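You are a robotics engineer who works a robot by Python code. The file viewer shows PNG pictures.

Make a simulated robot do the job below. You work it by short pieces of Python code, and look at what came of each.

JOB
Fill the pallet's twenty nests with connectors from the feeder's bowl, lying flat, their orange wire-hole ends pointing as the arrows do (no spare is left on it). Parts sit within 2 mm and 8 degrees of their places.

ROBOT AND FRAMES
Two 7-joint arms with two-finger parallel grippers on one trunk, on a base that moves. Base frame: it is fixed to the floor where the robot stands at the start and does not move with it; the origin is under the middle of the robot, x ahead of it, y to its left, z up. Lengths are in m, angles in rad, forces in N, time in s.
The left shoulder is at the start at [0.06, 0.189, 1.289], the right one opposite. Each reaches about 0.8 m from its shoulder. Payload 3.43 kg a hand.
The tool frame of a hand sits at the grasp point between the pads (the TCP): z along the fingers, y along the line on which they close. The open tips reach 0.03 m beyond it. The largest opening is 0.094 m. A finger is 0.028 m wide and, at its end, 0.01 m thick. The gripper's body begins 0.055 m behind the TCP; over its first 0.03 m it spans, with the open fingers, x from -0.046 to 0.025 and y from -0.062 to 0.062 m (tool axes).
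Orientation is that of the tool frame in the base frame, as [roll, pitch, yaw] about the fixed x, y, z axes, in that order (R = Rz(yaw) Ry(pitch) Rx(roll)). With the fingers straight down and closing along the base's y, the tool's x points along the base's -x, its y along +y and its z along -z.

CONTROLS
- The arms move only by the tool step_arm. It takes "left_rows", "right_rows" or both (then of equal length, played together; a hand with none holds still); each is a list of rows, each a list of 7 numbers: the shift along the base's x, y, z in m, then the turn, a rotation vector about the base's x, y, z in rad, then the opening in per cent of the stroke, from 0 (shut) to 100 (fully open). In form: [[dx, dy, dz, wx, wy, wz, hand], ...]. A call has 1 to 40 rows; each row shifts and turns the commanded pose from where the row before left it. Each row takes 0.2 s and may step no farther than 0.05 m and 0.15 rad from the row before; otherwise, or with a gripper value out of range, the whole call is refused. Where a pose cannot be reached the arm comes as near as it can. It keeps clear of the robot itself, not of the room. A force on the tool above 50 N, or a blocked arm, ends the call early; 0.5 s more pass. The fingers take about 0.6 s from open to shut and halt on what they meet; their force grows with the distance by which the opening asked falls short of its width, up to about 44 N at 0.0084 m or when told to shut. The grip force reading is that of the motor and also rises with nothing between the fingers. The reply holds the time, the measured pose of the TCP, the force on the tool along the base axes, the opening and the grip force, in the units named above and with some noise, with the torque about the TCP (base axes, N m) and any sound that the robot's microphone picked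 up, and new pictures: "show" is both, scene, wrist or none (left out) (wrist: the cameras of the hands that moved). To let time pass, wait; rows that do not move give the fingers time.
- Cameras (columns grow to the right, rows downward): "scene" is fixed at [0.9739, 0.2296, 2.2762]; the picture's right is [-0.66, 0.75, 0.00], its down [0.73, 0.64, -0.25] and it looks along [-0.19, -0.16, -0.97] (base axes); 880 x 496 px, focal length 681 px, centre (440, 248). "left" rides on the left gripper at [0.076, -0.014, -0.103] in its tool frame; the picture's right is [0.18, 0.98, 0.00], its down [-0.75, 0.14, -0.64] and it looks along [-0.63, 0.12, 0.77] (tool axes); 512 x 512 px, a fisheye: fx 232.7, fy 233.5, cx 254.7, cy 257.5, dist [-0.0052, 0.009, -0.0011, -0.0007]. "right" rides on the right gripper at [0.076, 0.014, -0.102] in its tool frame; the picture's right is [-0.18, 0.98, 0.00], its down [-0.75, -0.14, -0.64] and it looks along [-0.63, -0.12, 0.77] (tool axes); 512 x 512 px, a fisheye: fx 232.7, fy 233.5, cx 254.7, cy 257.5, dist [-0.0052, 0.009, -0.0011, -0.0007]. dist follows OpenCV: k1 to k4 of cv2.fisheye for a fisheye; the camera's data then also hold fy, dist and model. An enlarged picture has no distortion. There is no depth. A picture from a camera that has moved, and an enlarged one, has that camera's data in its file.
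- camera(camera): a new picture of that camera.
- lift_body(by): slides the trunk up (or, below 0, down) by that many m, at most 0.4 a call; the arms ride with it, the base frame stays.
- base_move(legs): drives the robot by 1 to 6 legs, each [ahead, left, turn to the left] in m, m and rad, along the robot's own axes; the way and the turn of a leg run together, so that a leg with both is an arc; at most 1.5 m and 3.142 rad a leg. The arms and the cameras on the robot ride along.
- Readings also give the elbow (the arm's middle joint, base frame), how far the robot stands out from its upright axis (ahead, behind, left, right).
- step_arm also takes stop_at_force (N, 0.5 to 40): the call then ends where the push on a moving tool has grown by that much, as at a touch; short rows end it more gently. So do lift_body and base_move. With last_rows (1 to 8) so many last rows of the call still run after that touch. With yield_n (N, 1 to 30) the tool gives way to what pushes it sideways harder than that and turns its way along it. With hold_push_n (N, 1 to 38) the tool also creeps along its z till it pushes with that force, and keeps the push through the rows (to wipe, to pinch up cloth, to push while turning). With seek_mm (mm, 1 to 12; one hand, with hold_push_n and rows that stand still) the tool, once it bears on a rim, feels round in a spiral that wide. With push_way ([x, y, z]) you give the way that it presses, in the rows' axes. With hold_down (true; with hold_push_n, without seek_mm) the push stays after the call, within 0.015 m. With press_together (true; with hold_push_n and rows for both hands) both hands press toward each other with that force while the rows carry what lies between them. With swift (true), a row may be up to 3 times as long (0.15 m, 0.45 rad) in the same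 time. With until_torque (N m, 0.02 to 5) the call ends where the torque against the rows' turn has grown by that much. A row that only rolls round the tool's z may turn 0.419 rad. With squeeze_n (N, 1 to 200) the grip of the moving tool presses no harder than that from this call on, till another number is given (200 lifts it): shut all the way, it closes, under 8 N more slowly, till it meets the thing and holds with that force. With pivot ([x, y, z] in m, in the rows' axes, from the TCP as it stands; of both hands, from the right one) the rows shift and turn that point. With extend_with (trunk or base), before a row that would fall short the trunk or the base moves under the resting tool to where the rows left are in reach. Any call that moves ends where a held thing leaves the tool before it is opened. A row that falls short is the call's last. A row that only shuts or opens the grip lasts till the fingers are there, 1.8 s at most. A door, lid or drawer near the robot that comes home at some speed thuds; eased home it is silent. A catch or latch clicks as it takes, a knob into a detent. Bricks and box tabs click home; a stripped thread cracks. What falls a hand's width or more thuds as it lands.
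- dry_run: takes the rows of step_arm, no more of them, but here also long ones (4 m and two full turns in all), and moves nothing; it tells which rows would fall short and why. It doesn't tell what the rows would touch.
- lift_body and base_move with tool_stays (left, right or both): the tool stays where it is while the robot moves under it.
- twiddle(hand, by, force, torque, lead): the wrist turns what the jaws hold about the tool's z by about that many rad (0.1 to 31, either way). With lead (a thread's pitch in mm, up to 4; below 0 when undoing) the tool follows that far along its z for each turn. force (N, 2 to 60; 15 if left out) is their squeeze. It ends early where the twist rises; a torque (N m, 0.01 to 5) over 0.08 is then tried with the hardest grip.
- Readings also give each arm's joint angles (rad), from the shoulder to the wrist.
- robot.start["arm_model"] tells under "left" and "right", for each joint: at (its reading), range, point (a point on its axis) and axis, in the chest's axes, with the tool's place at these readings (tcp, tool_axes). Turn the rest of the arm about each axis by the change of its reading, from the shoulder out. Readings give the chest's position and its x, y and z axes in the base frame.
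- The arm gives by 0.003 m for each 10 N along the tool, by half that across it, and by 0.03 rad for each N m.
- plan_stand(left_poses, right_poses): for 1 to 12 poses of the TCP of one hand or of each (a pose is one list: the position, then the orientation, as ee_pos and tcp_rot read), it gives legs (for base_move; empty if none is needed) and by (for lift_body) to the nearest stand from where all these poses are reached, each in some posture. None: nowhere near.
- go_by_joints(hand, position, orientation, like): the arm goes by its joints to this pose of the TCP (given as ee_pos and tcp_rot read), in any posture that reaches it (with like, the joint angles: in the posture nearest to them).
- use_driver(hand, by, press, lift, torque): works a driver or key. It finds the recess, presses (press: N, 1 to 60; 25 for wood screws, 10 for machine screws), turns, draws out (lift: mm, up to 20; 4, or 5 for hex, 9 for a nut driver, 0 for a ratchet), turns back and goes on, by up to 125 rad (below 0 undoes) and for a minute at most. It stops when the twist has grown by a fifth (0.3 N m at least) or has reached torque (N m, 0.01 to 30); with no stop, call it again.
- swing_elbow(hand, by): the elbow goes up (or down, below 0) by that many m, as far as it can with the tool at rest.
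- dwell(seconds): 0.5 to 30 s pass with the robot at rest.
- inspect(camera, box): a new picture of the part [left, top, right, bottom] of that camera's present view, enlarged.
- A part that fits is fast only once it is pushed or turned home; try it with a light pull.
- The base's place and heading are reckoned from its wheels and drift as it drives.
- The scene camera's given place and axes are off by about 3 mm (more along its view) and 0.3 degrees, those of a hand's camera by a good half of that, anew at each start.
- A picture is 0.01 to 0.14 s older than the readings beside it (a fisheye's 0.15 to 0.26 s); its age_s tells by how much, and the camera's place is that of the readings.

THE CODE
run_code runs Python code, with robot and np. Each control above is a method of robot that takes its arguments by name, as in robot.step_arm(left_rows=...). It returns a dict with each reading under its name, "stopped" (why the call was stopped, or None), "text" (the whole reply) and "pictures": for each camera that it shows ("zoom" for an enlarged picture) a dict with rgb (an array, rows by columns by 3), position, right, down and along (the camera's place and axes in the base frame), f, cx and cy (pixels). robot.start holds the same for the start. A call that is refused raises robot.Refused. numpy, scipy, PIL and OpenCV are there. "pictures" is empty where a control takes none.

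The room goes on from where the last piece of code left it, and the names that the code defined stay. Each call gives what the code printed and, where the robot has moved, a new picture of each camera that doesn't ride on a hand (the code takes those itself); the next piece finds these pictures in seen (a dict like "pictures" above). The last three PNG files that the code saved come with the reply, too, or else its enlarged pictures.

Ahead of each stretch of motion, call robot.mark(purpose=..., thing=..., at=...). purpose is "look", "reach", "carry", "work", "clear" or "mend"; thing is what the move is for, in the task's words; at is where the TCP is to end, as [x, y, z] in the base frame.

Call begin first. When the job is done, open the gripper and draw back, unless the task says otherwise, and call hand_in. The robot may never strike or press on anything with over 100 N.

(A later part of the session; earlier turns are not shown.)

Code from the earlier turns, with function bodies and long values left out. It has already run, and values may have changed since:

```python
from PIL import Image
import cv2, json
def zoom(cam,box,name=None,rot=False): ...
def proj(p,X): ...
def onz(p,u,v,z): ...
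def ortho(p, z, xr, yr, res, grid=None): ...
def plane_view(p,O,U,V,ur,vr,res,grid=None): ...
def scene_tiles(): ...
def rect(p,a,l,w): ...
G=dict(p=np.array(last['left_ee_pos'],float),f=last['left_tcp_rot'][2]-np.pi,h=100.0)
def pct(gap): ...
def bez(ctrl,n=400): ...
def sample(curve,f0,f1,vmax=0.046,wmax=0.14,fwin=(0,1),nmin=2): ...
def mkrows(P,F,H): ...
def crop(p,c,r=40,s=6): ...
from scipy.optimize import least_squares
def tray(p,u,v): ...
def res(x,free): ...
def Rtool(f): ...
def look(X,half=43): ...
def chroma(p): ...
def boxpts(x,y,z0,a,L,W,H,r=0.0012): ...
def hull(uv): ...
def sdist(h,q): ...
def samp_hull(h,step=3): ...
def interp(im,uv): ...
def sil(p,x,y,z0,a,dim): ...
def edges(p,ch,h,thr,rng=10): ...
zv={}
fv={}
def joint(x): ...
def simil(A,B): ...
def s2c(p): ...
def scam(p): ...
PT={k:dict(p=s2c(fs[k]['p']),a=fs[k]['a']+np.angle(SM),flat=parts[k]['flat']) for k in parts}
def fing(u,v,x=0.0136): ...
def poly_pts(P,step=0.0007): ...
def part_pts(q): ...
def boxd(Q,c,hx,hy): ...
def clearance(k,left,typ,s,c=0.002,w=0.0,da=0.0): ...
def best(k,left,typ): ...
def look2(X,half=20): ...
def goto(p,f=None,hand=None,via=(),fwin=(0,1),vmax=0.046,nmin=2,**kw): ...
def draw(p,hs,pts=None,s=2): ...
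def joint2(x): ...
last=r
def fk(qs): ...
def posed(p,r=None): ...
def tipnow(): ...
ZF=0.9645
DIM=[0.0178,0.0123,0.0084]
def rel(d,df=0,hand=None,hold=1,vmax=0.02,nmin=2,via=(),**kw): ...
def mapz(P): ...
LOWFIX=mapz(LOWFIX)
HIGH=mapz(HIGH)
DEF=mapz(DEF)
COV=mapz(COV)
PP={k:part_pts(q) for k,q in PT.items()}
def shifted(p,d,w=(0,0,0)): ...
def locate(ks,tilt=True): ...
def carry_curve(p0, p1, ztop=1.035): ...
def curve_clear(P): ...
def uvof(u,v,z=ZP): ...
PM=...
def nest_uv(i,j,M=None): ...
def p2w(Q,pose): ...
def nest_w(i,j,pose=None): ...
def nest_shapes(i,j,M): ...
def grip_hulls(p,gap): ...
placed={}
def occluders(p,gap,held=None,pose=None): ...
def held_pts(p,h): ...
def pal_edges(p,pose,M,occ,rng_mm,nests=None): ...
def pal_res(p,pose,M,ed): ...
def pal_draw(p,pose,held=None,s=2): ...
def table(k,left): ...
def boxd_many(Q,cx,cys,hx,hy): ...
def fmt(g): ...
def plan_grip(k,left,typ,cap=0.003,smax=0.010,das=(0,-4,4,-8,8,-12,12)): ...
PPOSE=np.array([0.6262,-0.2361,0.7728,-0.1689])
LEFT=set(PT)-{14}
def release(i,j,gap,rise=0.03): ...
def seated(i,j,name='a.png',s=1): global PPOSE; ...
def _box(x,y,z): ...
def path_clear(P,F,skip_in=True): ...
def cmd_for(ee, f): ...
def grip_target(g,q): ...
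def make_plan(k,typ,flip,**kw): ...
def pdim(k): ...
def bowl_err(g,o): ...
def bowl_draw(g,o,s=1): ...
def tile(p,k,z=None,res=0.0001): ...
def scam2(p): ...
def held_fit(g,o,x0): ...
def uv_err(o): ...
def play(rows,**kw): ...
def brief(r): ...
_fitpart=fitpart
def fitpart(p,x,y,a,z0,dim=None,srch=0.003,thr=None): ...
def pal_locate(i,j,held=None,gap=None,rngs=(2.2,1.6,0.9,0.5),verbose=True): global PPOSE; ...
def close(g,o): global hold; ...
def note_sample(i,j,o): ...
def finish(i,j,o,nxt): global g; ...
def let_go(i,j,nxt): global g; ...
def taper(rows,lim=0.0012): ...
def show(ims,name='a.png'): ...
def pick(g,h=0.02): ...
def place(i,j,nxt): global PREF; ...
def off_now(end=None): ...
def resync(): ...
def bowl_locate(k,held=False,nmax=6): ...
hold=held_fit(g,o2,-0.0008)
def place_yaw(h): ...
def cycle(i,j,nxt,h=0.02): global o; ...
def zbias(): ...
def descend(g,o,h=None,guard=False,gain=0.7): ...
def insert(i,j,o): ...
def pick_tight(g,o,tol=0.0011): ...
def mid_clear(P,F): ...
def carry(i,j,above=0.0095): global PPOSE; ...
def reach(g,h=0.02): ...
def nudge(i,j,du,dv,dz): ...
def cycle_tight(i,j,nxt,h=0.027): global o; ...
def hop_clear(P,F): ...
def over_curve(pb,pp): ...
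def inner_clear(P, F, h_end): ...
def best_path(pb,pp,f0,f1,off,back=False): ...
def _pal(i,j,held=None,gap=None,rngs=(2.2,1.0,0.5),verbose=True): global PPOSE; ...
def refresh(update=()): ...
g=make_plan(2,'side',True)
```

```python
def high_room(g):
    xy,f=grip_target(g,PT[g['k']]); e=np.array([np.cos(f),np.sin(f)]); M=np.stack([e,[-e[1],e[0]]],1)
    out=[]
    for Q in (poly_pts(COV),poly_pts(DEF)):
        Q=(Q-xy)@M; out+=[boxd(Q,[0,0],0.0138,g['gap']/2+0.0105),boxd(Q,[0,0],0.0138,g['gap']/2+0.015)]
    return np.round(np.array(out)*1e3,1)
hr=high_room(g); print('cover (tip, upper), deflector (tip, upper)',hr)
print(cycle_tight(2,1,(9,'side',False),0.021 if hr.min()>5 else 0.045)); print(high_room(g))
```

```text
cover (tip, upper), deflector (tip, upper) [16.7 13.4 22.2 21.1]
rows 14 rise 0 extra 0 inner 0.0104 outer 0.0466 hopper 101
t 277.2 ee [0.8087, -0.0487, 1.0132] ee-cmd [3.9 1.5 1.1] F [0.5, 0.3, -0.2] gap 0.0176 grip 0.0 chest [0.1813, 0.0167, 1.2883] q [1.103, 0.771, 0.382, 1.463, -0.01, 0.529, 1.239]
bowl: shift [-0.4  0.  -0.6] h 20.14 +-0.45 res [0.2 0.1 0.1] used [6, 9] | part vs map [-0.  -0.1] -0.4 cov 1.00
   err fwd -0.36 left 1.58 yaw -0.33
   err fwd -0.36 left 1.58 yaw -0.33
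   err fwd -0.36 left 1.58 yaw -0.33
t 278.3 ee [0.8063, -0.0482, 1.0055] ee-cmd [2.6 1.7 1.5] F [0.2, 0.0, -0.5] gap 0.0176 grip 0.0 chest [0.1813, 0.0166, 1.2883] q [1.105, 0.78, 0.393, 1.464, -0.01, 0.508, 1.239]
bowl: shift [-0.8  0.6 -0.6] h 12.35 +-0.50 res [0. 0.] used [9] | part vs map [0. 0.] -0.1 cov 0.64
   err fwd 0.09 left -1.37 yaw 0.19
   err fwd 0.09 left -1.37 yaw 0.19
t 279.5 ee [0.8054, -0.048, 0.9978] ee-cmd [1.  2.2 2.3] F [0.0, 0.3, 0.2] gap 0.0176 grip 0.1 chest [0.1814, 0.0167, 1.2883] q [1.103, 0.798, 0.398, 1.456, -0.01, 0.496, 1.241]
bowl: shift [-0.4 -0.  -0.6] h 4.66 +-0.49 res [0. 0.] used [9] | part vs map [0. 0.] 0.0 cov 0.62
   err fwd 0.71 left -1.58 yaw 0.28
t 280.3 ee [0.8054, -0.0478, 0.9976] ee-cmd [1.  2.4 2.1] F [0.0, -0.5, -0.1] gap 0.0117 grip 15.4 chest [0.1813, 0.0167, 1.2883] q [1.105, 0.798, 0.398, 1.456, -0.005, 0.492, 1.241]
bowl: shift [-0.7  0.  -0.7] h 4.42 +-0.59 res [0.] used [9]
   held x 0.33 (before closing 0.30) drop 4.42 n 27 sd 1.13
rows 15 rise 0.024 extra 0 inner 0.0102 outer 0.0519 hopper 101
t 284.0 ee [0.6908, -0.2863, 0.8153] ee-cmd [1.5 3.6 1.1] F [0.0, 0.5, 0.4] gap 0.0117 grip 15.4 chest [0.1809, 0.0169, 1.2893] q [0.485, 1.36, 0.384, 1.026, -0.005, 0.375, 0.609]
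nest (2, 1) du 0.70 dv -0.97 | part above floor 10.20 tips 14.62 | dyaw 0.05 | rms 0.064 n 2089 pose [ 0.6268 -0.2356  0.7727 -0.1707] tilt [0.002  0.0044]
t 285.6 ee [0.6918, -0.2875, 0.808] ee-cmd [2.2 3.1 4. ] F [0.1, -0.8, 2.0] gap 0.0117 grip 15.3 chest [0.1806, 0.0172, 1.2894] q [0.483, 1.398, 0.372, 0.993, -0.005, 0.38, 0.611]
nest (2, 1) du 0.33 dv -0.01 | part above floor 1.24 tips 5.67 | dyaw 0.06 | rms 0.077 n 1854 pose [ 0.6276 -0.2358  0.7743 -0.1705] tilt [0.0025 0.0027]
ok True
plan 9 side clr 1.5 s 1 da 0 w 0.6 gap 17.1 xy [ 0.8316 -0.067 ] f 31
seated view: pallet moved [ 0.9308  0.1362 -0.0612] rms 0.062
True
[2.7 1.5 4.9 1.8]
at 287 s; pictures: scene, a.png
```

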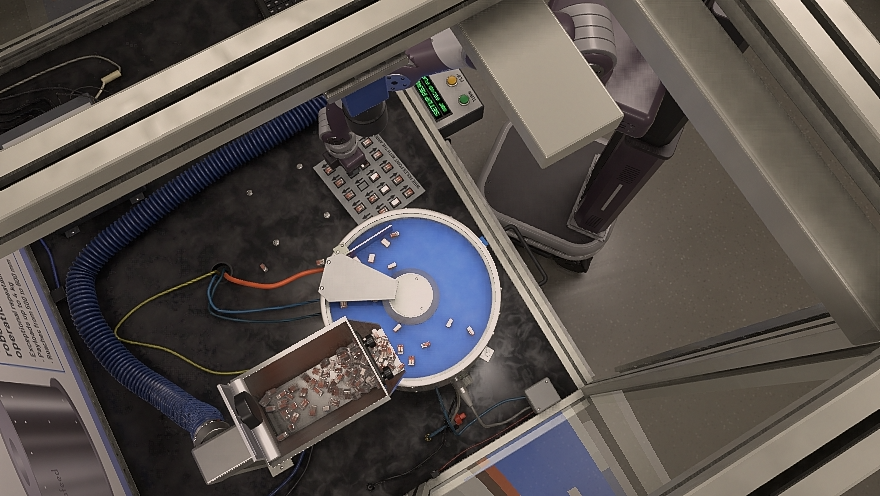

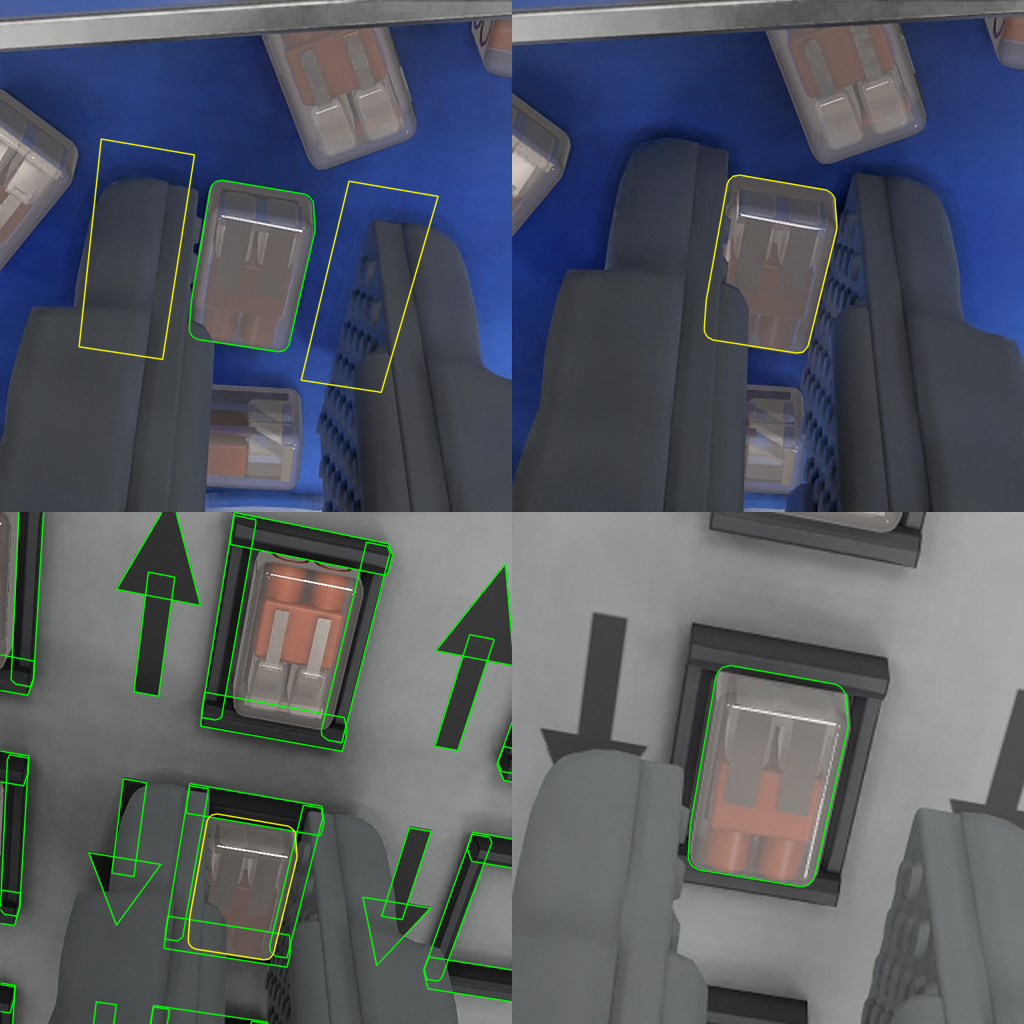

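```python
v9=zv[9]; P10=onz(v9,226,322,0.972); f10=_fitpart(v9,P10[0],P10[1],np.radians(-95),0.968,dim=DIM,srch=0.002); print(f10['p'],np.degrees(f10['a']),f10['rms'],f10['cov'])
PT[10]=dict(p=f10['p']-fv[9]['p']+PT[9]['p'],a=f10['a'],flat=True); PP[10]=part_pts(PT[10]); LEFT.add(10)
HIGH0,LOW0=HIGH,LOWFIX
HIGH=poly_pts(COV); LOWFIX=np.vstack([LOW0,poly_pts(DEF)])
for das in ((0,),(-4,),(-8,),(-12,),(4,),(8,)):
    g_=plan_grip(9,LEFT,'side',das=das); g_['flip']=False; print(fmt(g_),high_room(g_))
g9=plan_grip(9,LEFT,'side'); g9['flip']=False
HIGH,LOWFIX=HIGH0,LOW0
def top_view(g,name):
    res=0.0001; c=PT[9]['p']; xr=(c[0]-0.055,c[0]+0.045); yr=(c[1]-0.045,c[1]+0.055)
    p=scam2(zoom('scene',[350,235,410,280])); im=ortho(p,ZF+0.004,xr,yr,res)
    px=lambda P:np.stack([(yr[1]-P[:,1])/res,(xr[1]-P[:,0])/res],-1).astype(np.int32)
    for k in LEFT: cv2.polylines(im,[px(PP[k])],True,(0,255,0),1)
    cv2.polylines(im,[px(COV)],True,(255,0,0),2); cv2.polylines(im,[px(DEF)],False,(255,0,0),2)
    xy,f=grip_target(g,PT[g['k']]); n=np.array([-np.sin(f),np.cos(f)])
    for sg in(1,-1):
        for t_ in (0.0105,0.015): cv2.polylines(im,[px(rect(xy+sg*n*(g['gap']/2+t_/2),f,0.0276,t_))],True,(255,255,0),1)
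    Image.fromarray(im).save(name)
print(fmt(g9)); top_view(g9,'a.png')
```

```text
[ 0.856  -0.0881] -94.87414013478539 0.2700136547463811 0.7341772151898734
side clr 1.0 s -4 da 0 w 1.0 gap 16.3 [ 7.7  6.5  1.8 -0.9]
side clr 1.2 s -4 da -4 w 1.0 gap 17.8 [ 8.6  7.7  1.3 -1.4]
side clr 1.1 s -4 da -8 w 1.0 gap 18.8 [ 9.7  9.1  1.1 -1.8]
side clr 1.3 s -3 da -12 w 0.9 gap 19.5 [ 9.9  9.6  1.4 -1.6]
side clr 0.7 s -0 da 4 w 1.3 gap 17.3 [2.9 1.4 4.8 1.9]
side clr 0.9 s -1 da 8 w 1.1 gap 18.6 [2.8 1.  3.9 1.3]
side clr 1.2 s -4 da -4 w 1.0 gap 17.8
at 287 s; pictures: a.png
```

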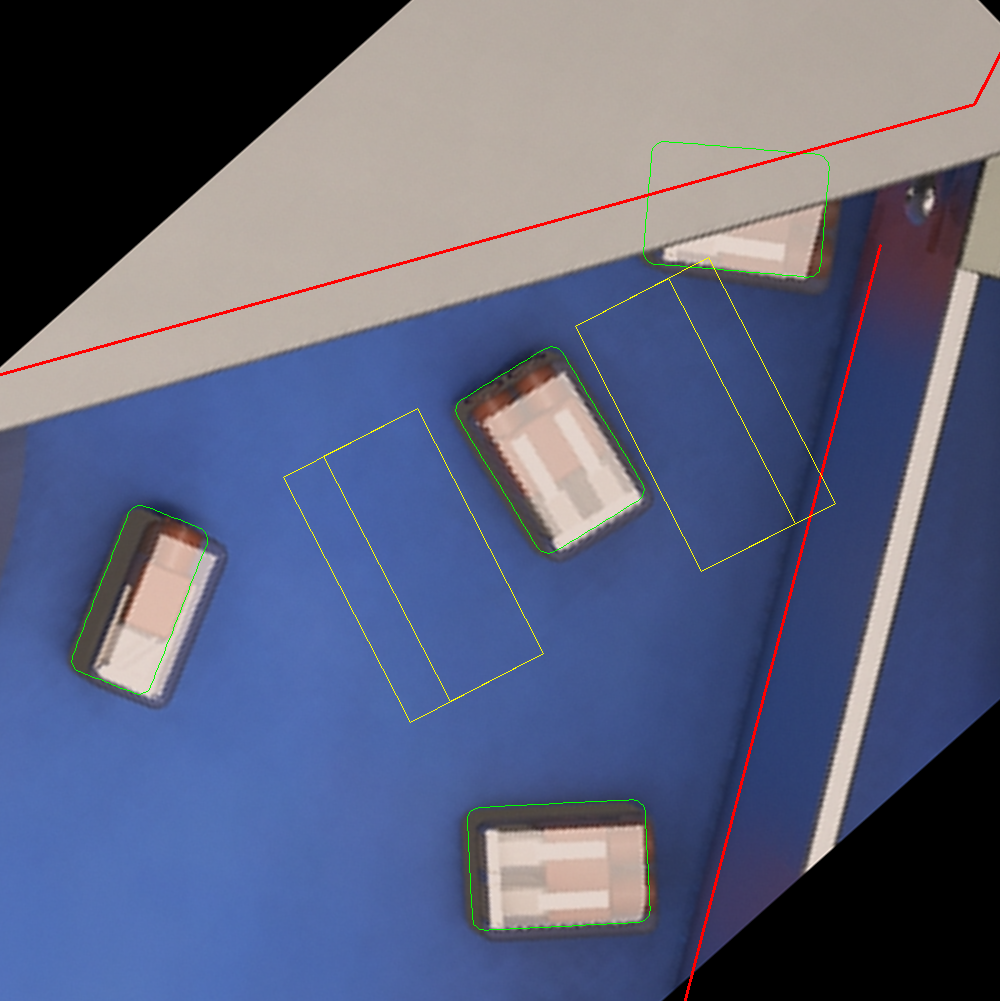

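```python
q=PT[9]; opts=[]
for da in (0,-4,-8,-10):
    f=q['a']+np.radians(da); e=np.array([np.cos(f),np.sin(f)]); M=np.stack([e,[-e[1],e[0]]],1)
    Qs=[(Q-q['p'])@M for Q in (PP[9],PP[10],poly_pts(DEF),poly_pts(COV))]
    for s in np.arange(-0.005,0.0011,0.0005):
        for gr in np.arange(0.007,0.0105,0.0001):
            c=[boxd(Q,[s,-(gr+0.00525)],0.0138,0.00525) for Q in Qs[:3]]+[boxd(Qs[3],[s,0],0.0138,gr+0.015)]
            opts.append((min(c[0],c[1]+0.0008,c[2],c[3]-0.001),da,s,gr,np.round(np.array(c)*1e3,1)))
for da in (0,-4,-8,-10): print(max([o_ for o_ in opts if o_[1]==da],key=lambda o_:o_[0]))
_,da,s,gr,c=max([o_ for o_ in opts if o_[1] in(0,-4,-8)],key=lambda o_:o_[0])
gap=G['h']*0.00094 if G['h']*0.00094>2*gr+0.0008 else max(2*gr+0.0015,G['h']*0.00094+0.0032)
g=dict(k=9,typ='side',flip=False,da=da,s=s,gap=gap,w=gap/2-gr,clr=c.min()*1e-3); print(fmt(g),high_room(g))
reach(g,0.045); o=bowl_locate(9); d,df=bowl_err(g,o); show([bowl_draw(g,o,2)])
```

```text
(np.float64(0.001449999999999954), 0, np.float64(-0.004000000000000001), np.float64(0.007600000000000002), array([1.4, 0.8, 1.5, 6.4]))
(np.float64(0.0014564686134414656), -4, np.float64(-0.0035000000000000014), np.float64(0.008200000000000002), array([1.5, 0.7, 1.5, 7.1]))
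(np.float64(0.0014382184998468356), -8, np.float64(-0.003000000000000002), np.float64(0.008600000000000003), array([1.4, 0.9, 1.5, 8.1]))
(np.float64(0.0015063413509395556), -10, np.float64(-0.0025000000000000022), np.float64(0.008900000000000005), array([1.5, 0.7, 1.6, 8.3]))
side clr 0.7 s -4 da -4 w 1.9 gap 20.3 [ 8.1  7.1  1.5 -1.3]
rows 14 rise 0 extra 0 inner 0.0114 outer 0.0597 hopper 99
t 290.7 ee [0.8285, -0.0677, 1.0369] ee-cmd [3.1 2.5 0.7] F [-0.1, -0.8, 0.4] gap 0.0209 grip 0.0 chest [0.1819, 0.0164, 1.2886] q [1.068, 0.764, 0.368, 1.37, -0.005, 0.641, 0.672]
bowl: shift [-0.9  0.6  0.2] h 44.62 +-0.40 res [0.1 0.3 0.1 0. ] used [6, 11, 1] | part vs map [0. 0.] 1.0 cov 0.87
   err fwd -0.79 left -0.67 yaw 0.94
at 291 s; pictures: scene, a.png
```

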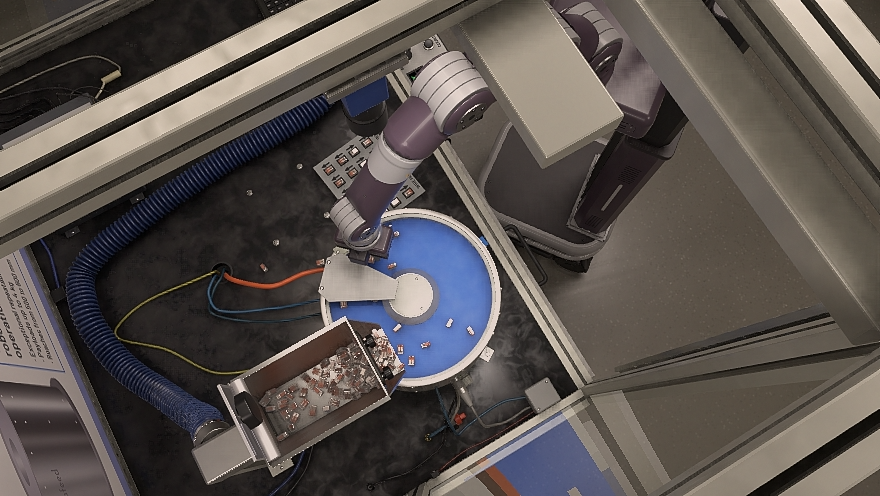

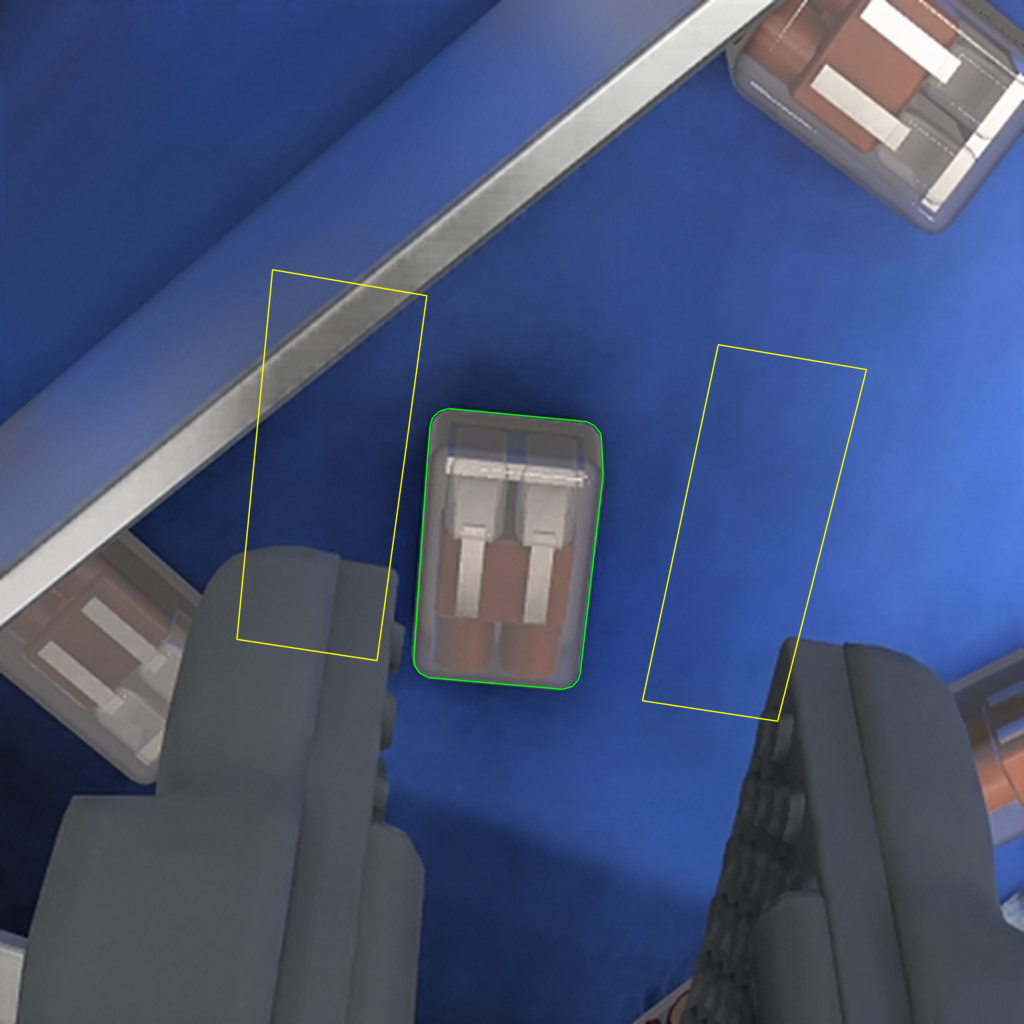

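```python
g['gap']=last['left_finger_gap']; g['w']=g['gap']/2-0.0082
v=o['view']; E_=np.array([onz(v,u/2,w/2,0.9972)[:2] for u,w in[(0,625),(770,5)]]); dd=(DEF[1]-DEF[0])/np.linalg.norm(DEF[1]-DEF[0]); nn=np.array([-dd[1],dd[0]]); print('edge vs map (toward bowl +)',(E_-DEF[0])@nn*1e3)
e=np.array([np.cos(o['yaw']),np.sin(o['yaw'])]); n=np.array([-e[1],e[0]]); corner=o['tip'][:2]-e*0.0138-n*(g['gap']/2+0.0105); print('finger corner to edge now',(corner-E_[0])@nn*1e3)
descend(g,o,0.012,guard=True,gain=0.2); o=bowl_locate(9); d,df=bowl_err(g,o); show([bowl_draw(g,o,2)])
```

```text
edge vs map (toward bowl +) [1.504 1.15 ]
finger corner to edge now 0.6609093028650479
   err fwd -0.79 left -0.35 yaw 0.94
t 292.8 ee [0.8272, -0.0667, 1.0033] ee-cmd [1.9 3.6 0.5] F [0.4, 0.8, 0.1] gap 0.0209 grip 0.0 chest [0.1819, 0.0164, 1.2886] q [1.072, 0.836, 0.387, 1.335, -0.007, 0.586, 0.684]
bowl: shift [-0.3  0.2 -0.1] h 10.68 +-0.38 res [0.1 0.1] used [1] | part vs map [-0.1 -0. ] 0.2 cov 0.62
   err fwd -0.52 left -1.22 yaw -0.58
at 293 s; pictures: scene, a.png
```

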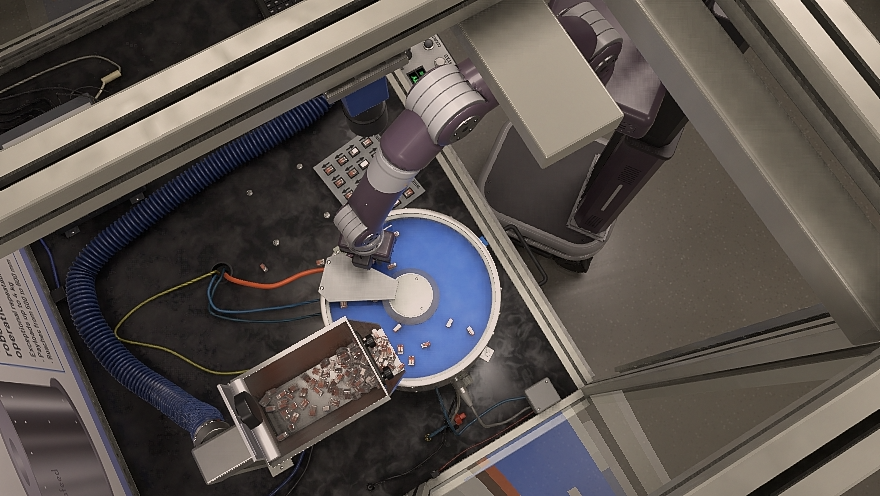

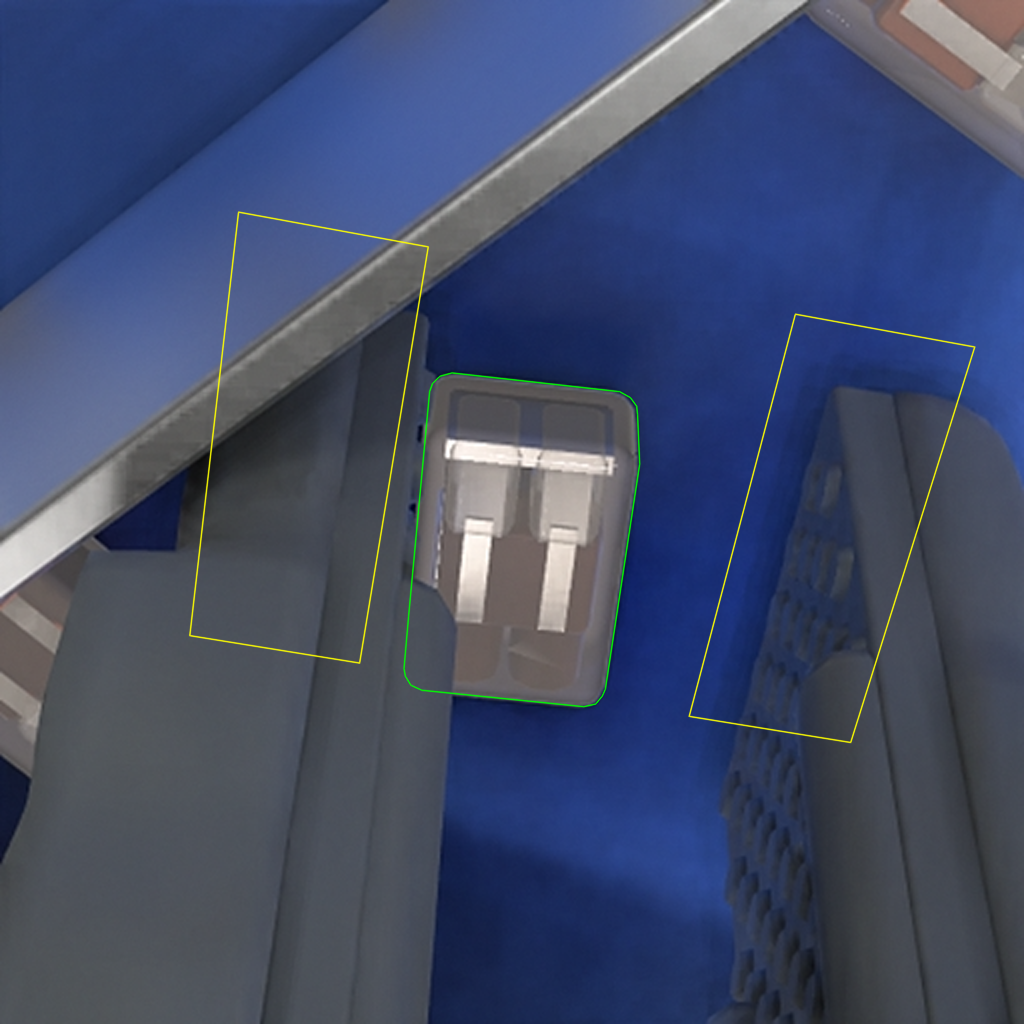

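```python
n=np.array([-np.sin(o['yaw']),np.cos(o['yaw'])]); d=-0.0005*n; dz=0.0046-o['h']+zbias(); H=G['h']
r=play([[float(d[0]*a),float(d[1]*a),float(dz*b),0.,0,0,H] for a,b in((.8,.2),(.2,.35),(0,.3),(0,.15),(0,0),(0,0))],stop_at_force=4)
if r['stopped']: resync()
brief(r); o=bowl_locate(9); d,df=bowl_err(g,o); ims=[bowl_draw(g,o)]
if o['h']<0.0056 and not r['stopped']:
    if o['h']<0.0053: o['h']=min(o['h'],0.0047)
    ims.append(close(g,o)); print(hold)
show(ims)
```

```text
STOPPED: stopped in row 6 (left hand): the force on the tool changed by as much as was asked; the commanded pose now lies on the row's line, as far along as the tool got
t 294.5 ee [0.8284, -0.0672, 0.9991] ee-cmd [1.9 2.8 1.9] F [0.9, -0.1, 1.2] gap 0.0209 grip 0.0 chest [0.1818, 0.0165, 1.2886] q [1.07, 0.852, 0.387, 1.325, -0.005, 0.581, 0.684]
bowl: shift [-0.6 -0.3 -0.7] h 5.90 +-0.58 res [0.] used [] | part vs map [ 0.1 -0. ] 0.6 cov 0.80
   err fwd -0.80 left 0.03 yaw -0.16
at 294 s; pictures: scene, a.png
```

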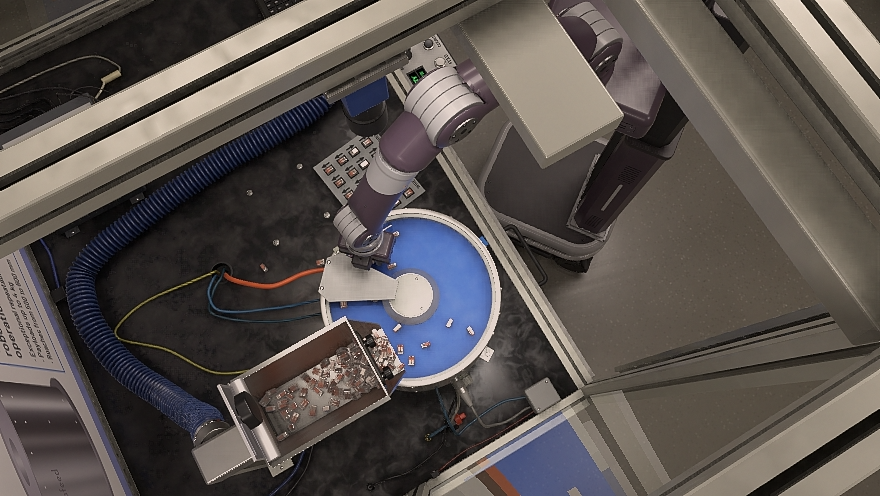

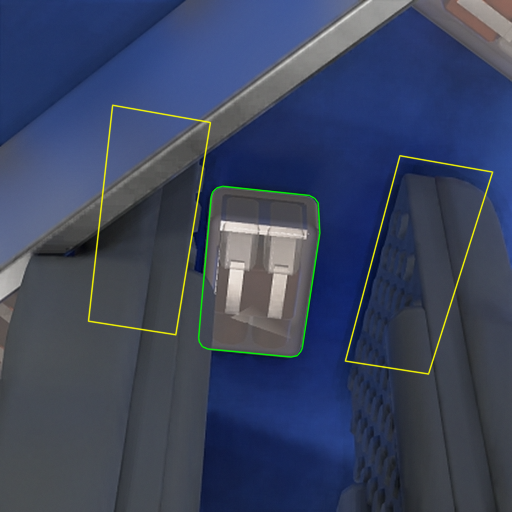

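```python
n=np.array([-np.sin(o['yaw']),np.cos(o['yaw'])]); d=0.0024*n; H=pct(0.0148)
r=play([[float(d[0]*.5),float(d[1]*.5),0.0003,0.,0,0,H],[float(d[0]*.5),float(d[1]*.5),0.,0.,0,0,H],[0.,0,-0.001,0,0,0,H],[0.,0,-0.001,0,0,0,H],[0.,0,0,0,0,0,H]],stop_at_force=6)
if r['stopped']: resync()
brief(r)
if not r['stopped']:
    r=play([[0.,0,0,0,0,0,0]],squeeze_n=15); brief(r)
    o2=bowl_locate(9,held=True); hold=held_fit(g,o2,-0.003); LEFT.discard(9)
    show([draw(o2['view'],[(hull(proj(o2['view'],held_pts(o2['view'],hold))),(255,255,0))],s=2)])
```

```text
t 295.6 ee [0.8275, -0.0648, 0.9972] ee-cmd [2.1 3.1 1.7] F [0.3, 0.5, 0.0] gap 0.0149 grip 0.0 chest [0.182, 0.0164, 1.2886] q [1.073, 0.853, 0.391, 1.326, -0.005, 0.576, 0.679]
t 296.4 ee [0.8278, -0.0646, 0.997] ee-cmd [2.4 3.3 1.5] F [0.1, 0.7, 0.9] gap 0.0119 grip 15.0 chest [0.182, 0.0164, 1.2886] q [1.075, 0.855, 0.389, 1.323, -0.005, 0.579, 0.679]
bowl: shift [-1.2 -1.2 -0.7] h 3.79 +-0.59 res [0.] used [1]
   held x -3.51 (before closing -3.00) drop 3.79 n 25 sd 1.24
at 296 s; pictures: scene, a.png
```

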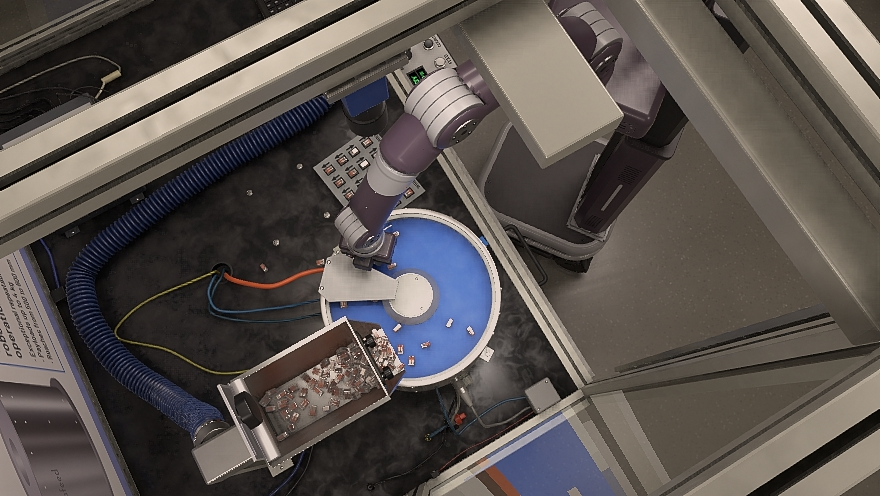

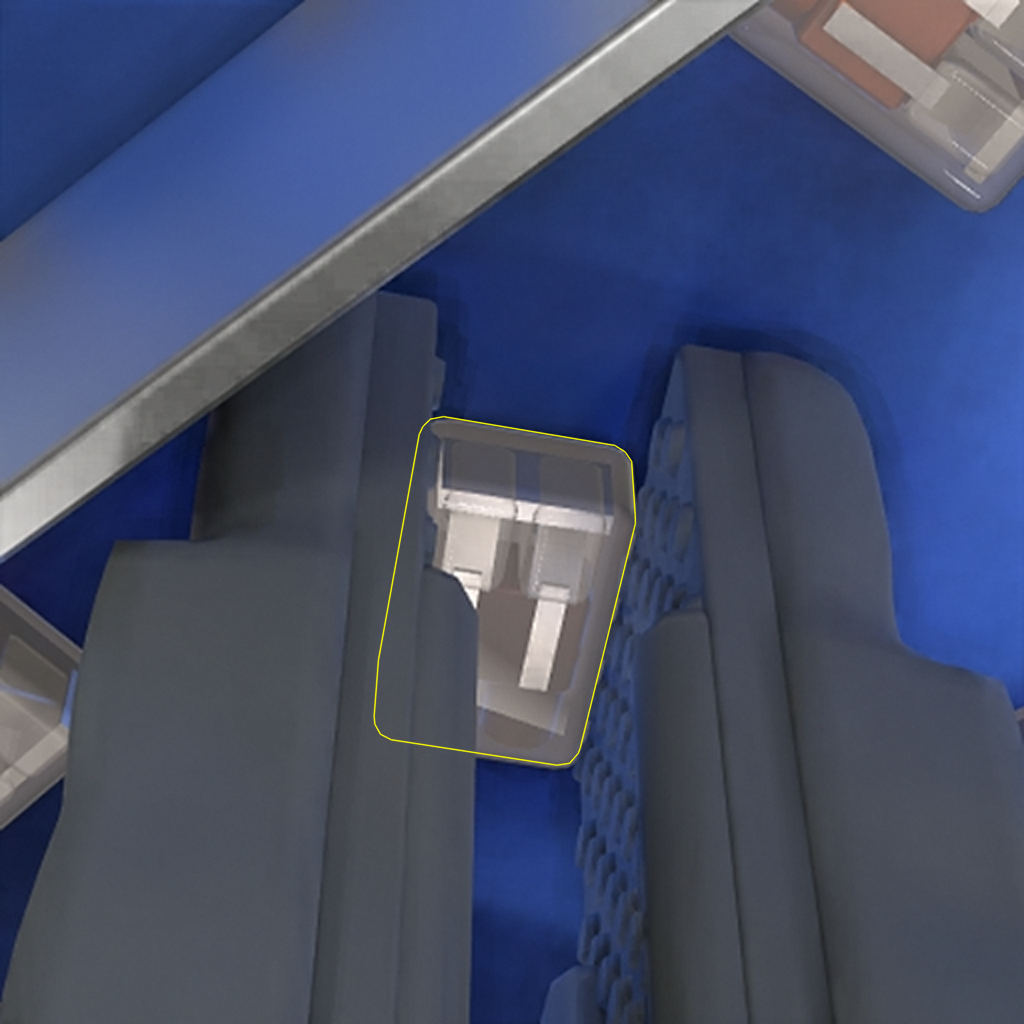

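```python
o,ims=place(2,2,None); show(ims); print(len(placed))
```

```text
rows 15 rise 0.048 extra 0 inner 0.0195 outer 0.0567 hopper 97
t 300.1 ee [0.6922, -0.2496, 0.8167] ee-cmd [0.  1.2 3.3] F [-0.9, 0.1, -0.2] gap 0.0119 grip 15.4 chest [0.1802, 0.0163, 1.2887] q [0.555, 1.279, 0.482, 1.087, -0.003, 0.297, 0.527]
nest (2, 2) du 1.07 dv 1.26 | part above floor 10.91 tips 14.71 | dyaw 0.64 | rms 0.059 n 1930 pose [ 0.6259 -0.2369  0.774  -0.1694] tilt [0.0003 0.0028]
t 301.5 ee [0.6937, -0.247, 0.8072] ee-cmd [0.8 3.2 3.1] F [-1.2, 0.7, 4.1] gap 0.0118 grip 15.6 chest [0.1813, 0.0163, 1.2901] q [0.56, 1.318, 0.471, 1.056, -0.002, 0.3, 0.522]
nest (2, 2) du 0.37 dv -0.08 | part above floor 1.66 tips 5.45 | dyaw 0.58 | rms 0.060 n 1692 pose [ 0.6264 -0.2357  0.7738 -0.1665] tilt [0.0014 0.0023]
ok True
seated view: pallet moved [ 0.6662  0.2126 -0.156 ] rms 0.062
20
at 304 s; pictures: scene, a.png
```

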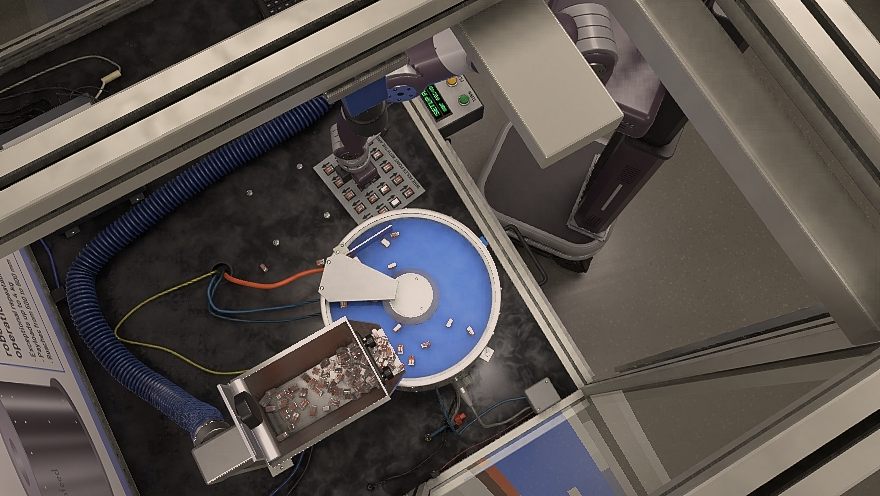

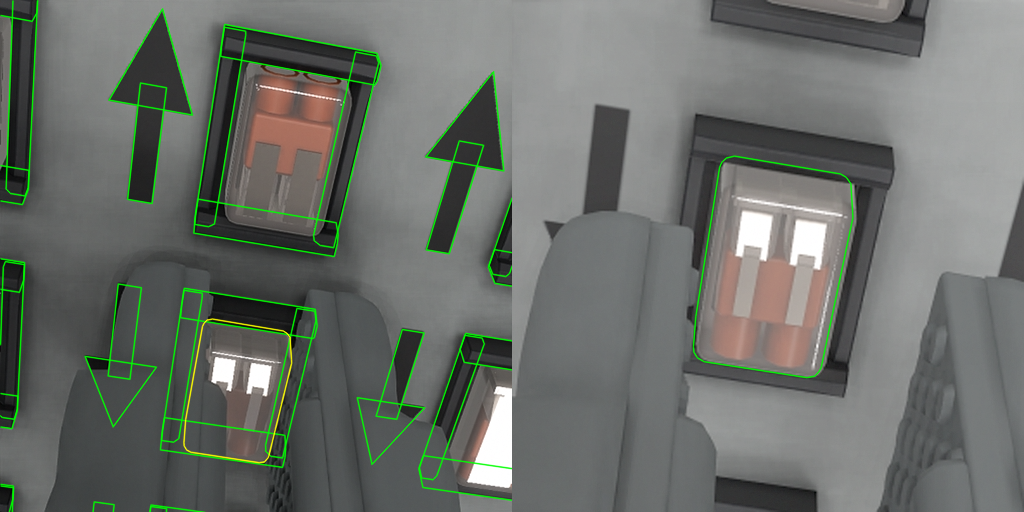

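```python
tgt=G['p']+[0.0,-0.004,0.135]
robot.mark(purpose='clear',thing='the filled pallet',at=[float(x) for x in tgt+off_now()])
P,F=sample(bez([G['p'],tgt]),G['f'],G['f']); H=np.linspace(G['h'],100,len(P))[1:]; H[1:]=np.minimum(100,H[1:]+15)
r=play(taper(mkrows(P,F,H))); brief(r)
PPOSE=np.array([0.6268,-0.2360,0.7735,-0.1695])
vs=[look(nest_w(1,1)*.5+nest_w(0,0)*.5,45),look(nest_w(1,3)*.5+nest_w(0,4)*.5,45),look(nest_w(2,1)*.5+nest_w(3,0)*.5,45),look(nest_w(2,3)*.5+nest_w(3,4)*.5,45),look(nest_w(1,2)*.5+nest_w(0,2)*.5,45),look(nest_w(2,2)*.5+nest_w(3,2)*.5,45)]
x=np.array([*PPOSE,0,0])
for rng in (2.5,2.0,1.0,0.6):
    eds=[pal_edges(shifted(v,0,(x[4],x[5],0)),x[:4],PM,occluders(v,0.094,None,x[:4]),rng) for v in vs]
    s=least_squares(lambda x:np.concatenate([pal_res(shifted(v,0,(x[4],x[5],0)),x[:4],PM,e) for v,e in zip(vs,eds) if e]+[x[4:6]*30]),x,x_scale=[.001]*3+[.01]*3,loss='soft_l1',f_scale=0.1,max_nfev=8); x=s.x
print(x,np.std(s.fun)); PPOSE=x[:4]; XT=x
U=np.array([np.cos(x[3]),np.sin(x[3]),0]); Vv=np.array([-U[1],U[0],0]); rowsim=[]
for i in (3,2,1,0):
    row=[]
    for j in (4,3,2,1,0):
        c=nest_w(i,j); v=shifted(look(c+[0,0,0.004],22),0,(x[4],x[5],0)); O=c+[0,0,DIM[2]-0.0012]; res=0.0001
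        im=plane_view(v,O,-Vv,-U,(-0.012,0.023),(-0.016,0.016),res); im=(255*(im/255.)**0.75).astype(np.uint8)
        hl=sil(v,*c,x[3],DIM); W_=np.array([onz(v,*q_,O[2]) for q_ in hl])-O; px=np.stack([(W_@-Vv+0.012)/res,(W_@-U+0.016)/res],1)
        cv2.polylines(im,[np.round(px*16).astype(np.int32)],True,(0,255,0),1,cv2.LINE_AA,4); row.append(im[:320,:350])
    rowsim.append(np.hstack(row))
Image.fromarray(np.vstack(rowsim)).save('a.png')
Image.fromarray(robot.camera(camera='left')['pictures']['left']['rgb']).resize((1024,1024),Image.LANCZOS).save('b.png')
```

```text
t 305.1 ee [0.695, -0.2534, 0.9698] ee-cmd [2.1 0.8 0.7] F [0.3, -0.2, 0.2] gap 0.0938 grip 0.0 chest [0.1811, 0.0149, 1.2893] q [0.552, 0.796, 0.506, 1.419, -0.002, 0.426, 0.531]
[ 0.6266 -0.2366  0.7729 -0.17   -0.002  -0.0043] 0.07600046777760544
at 305 s; pictures: scene, a.png, b.png
```

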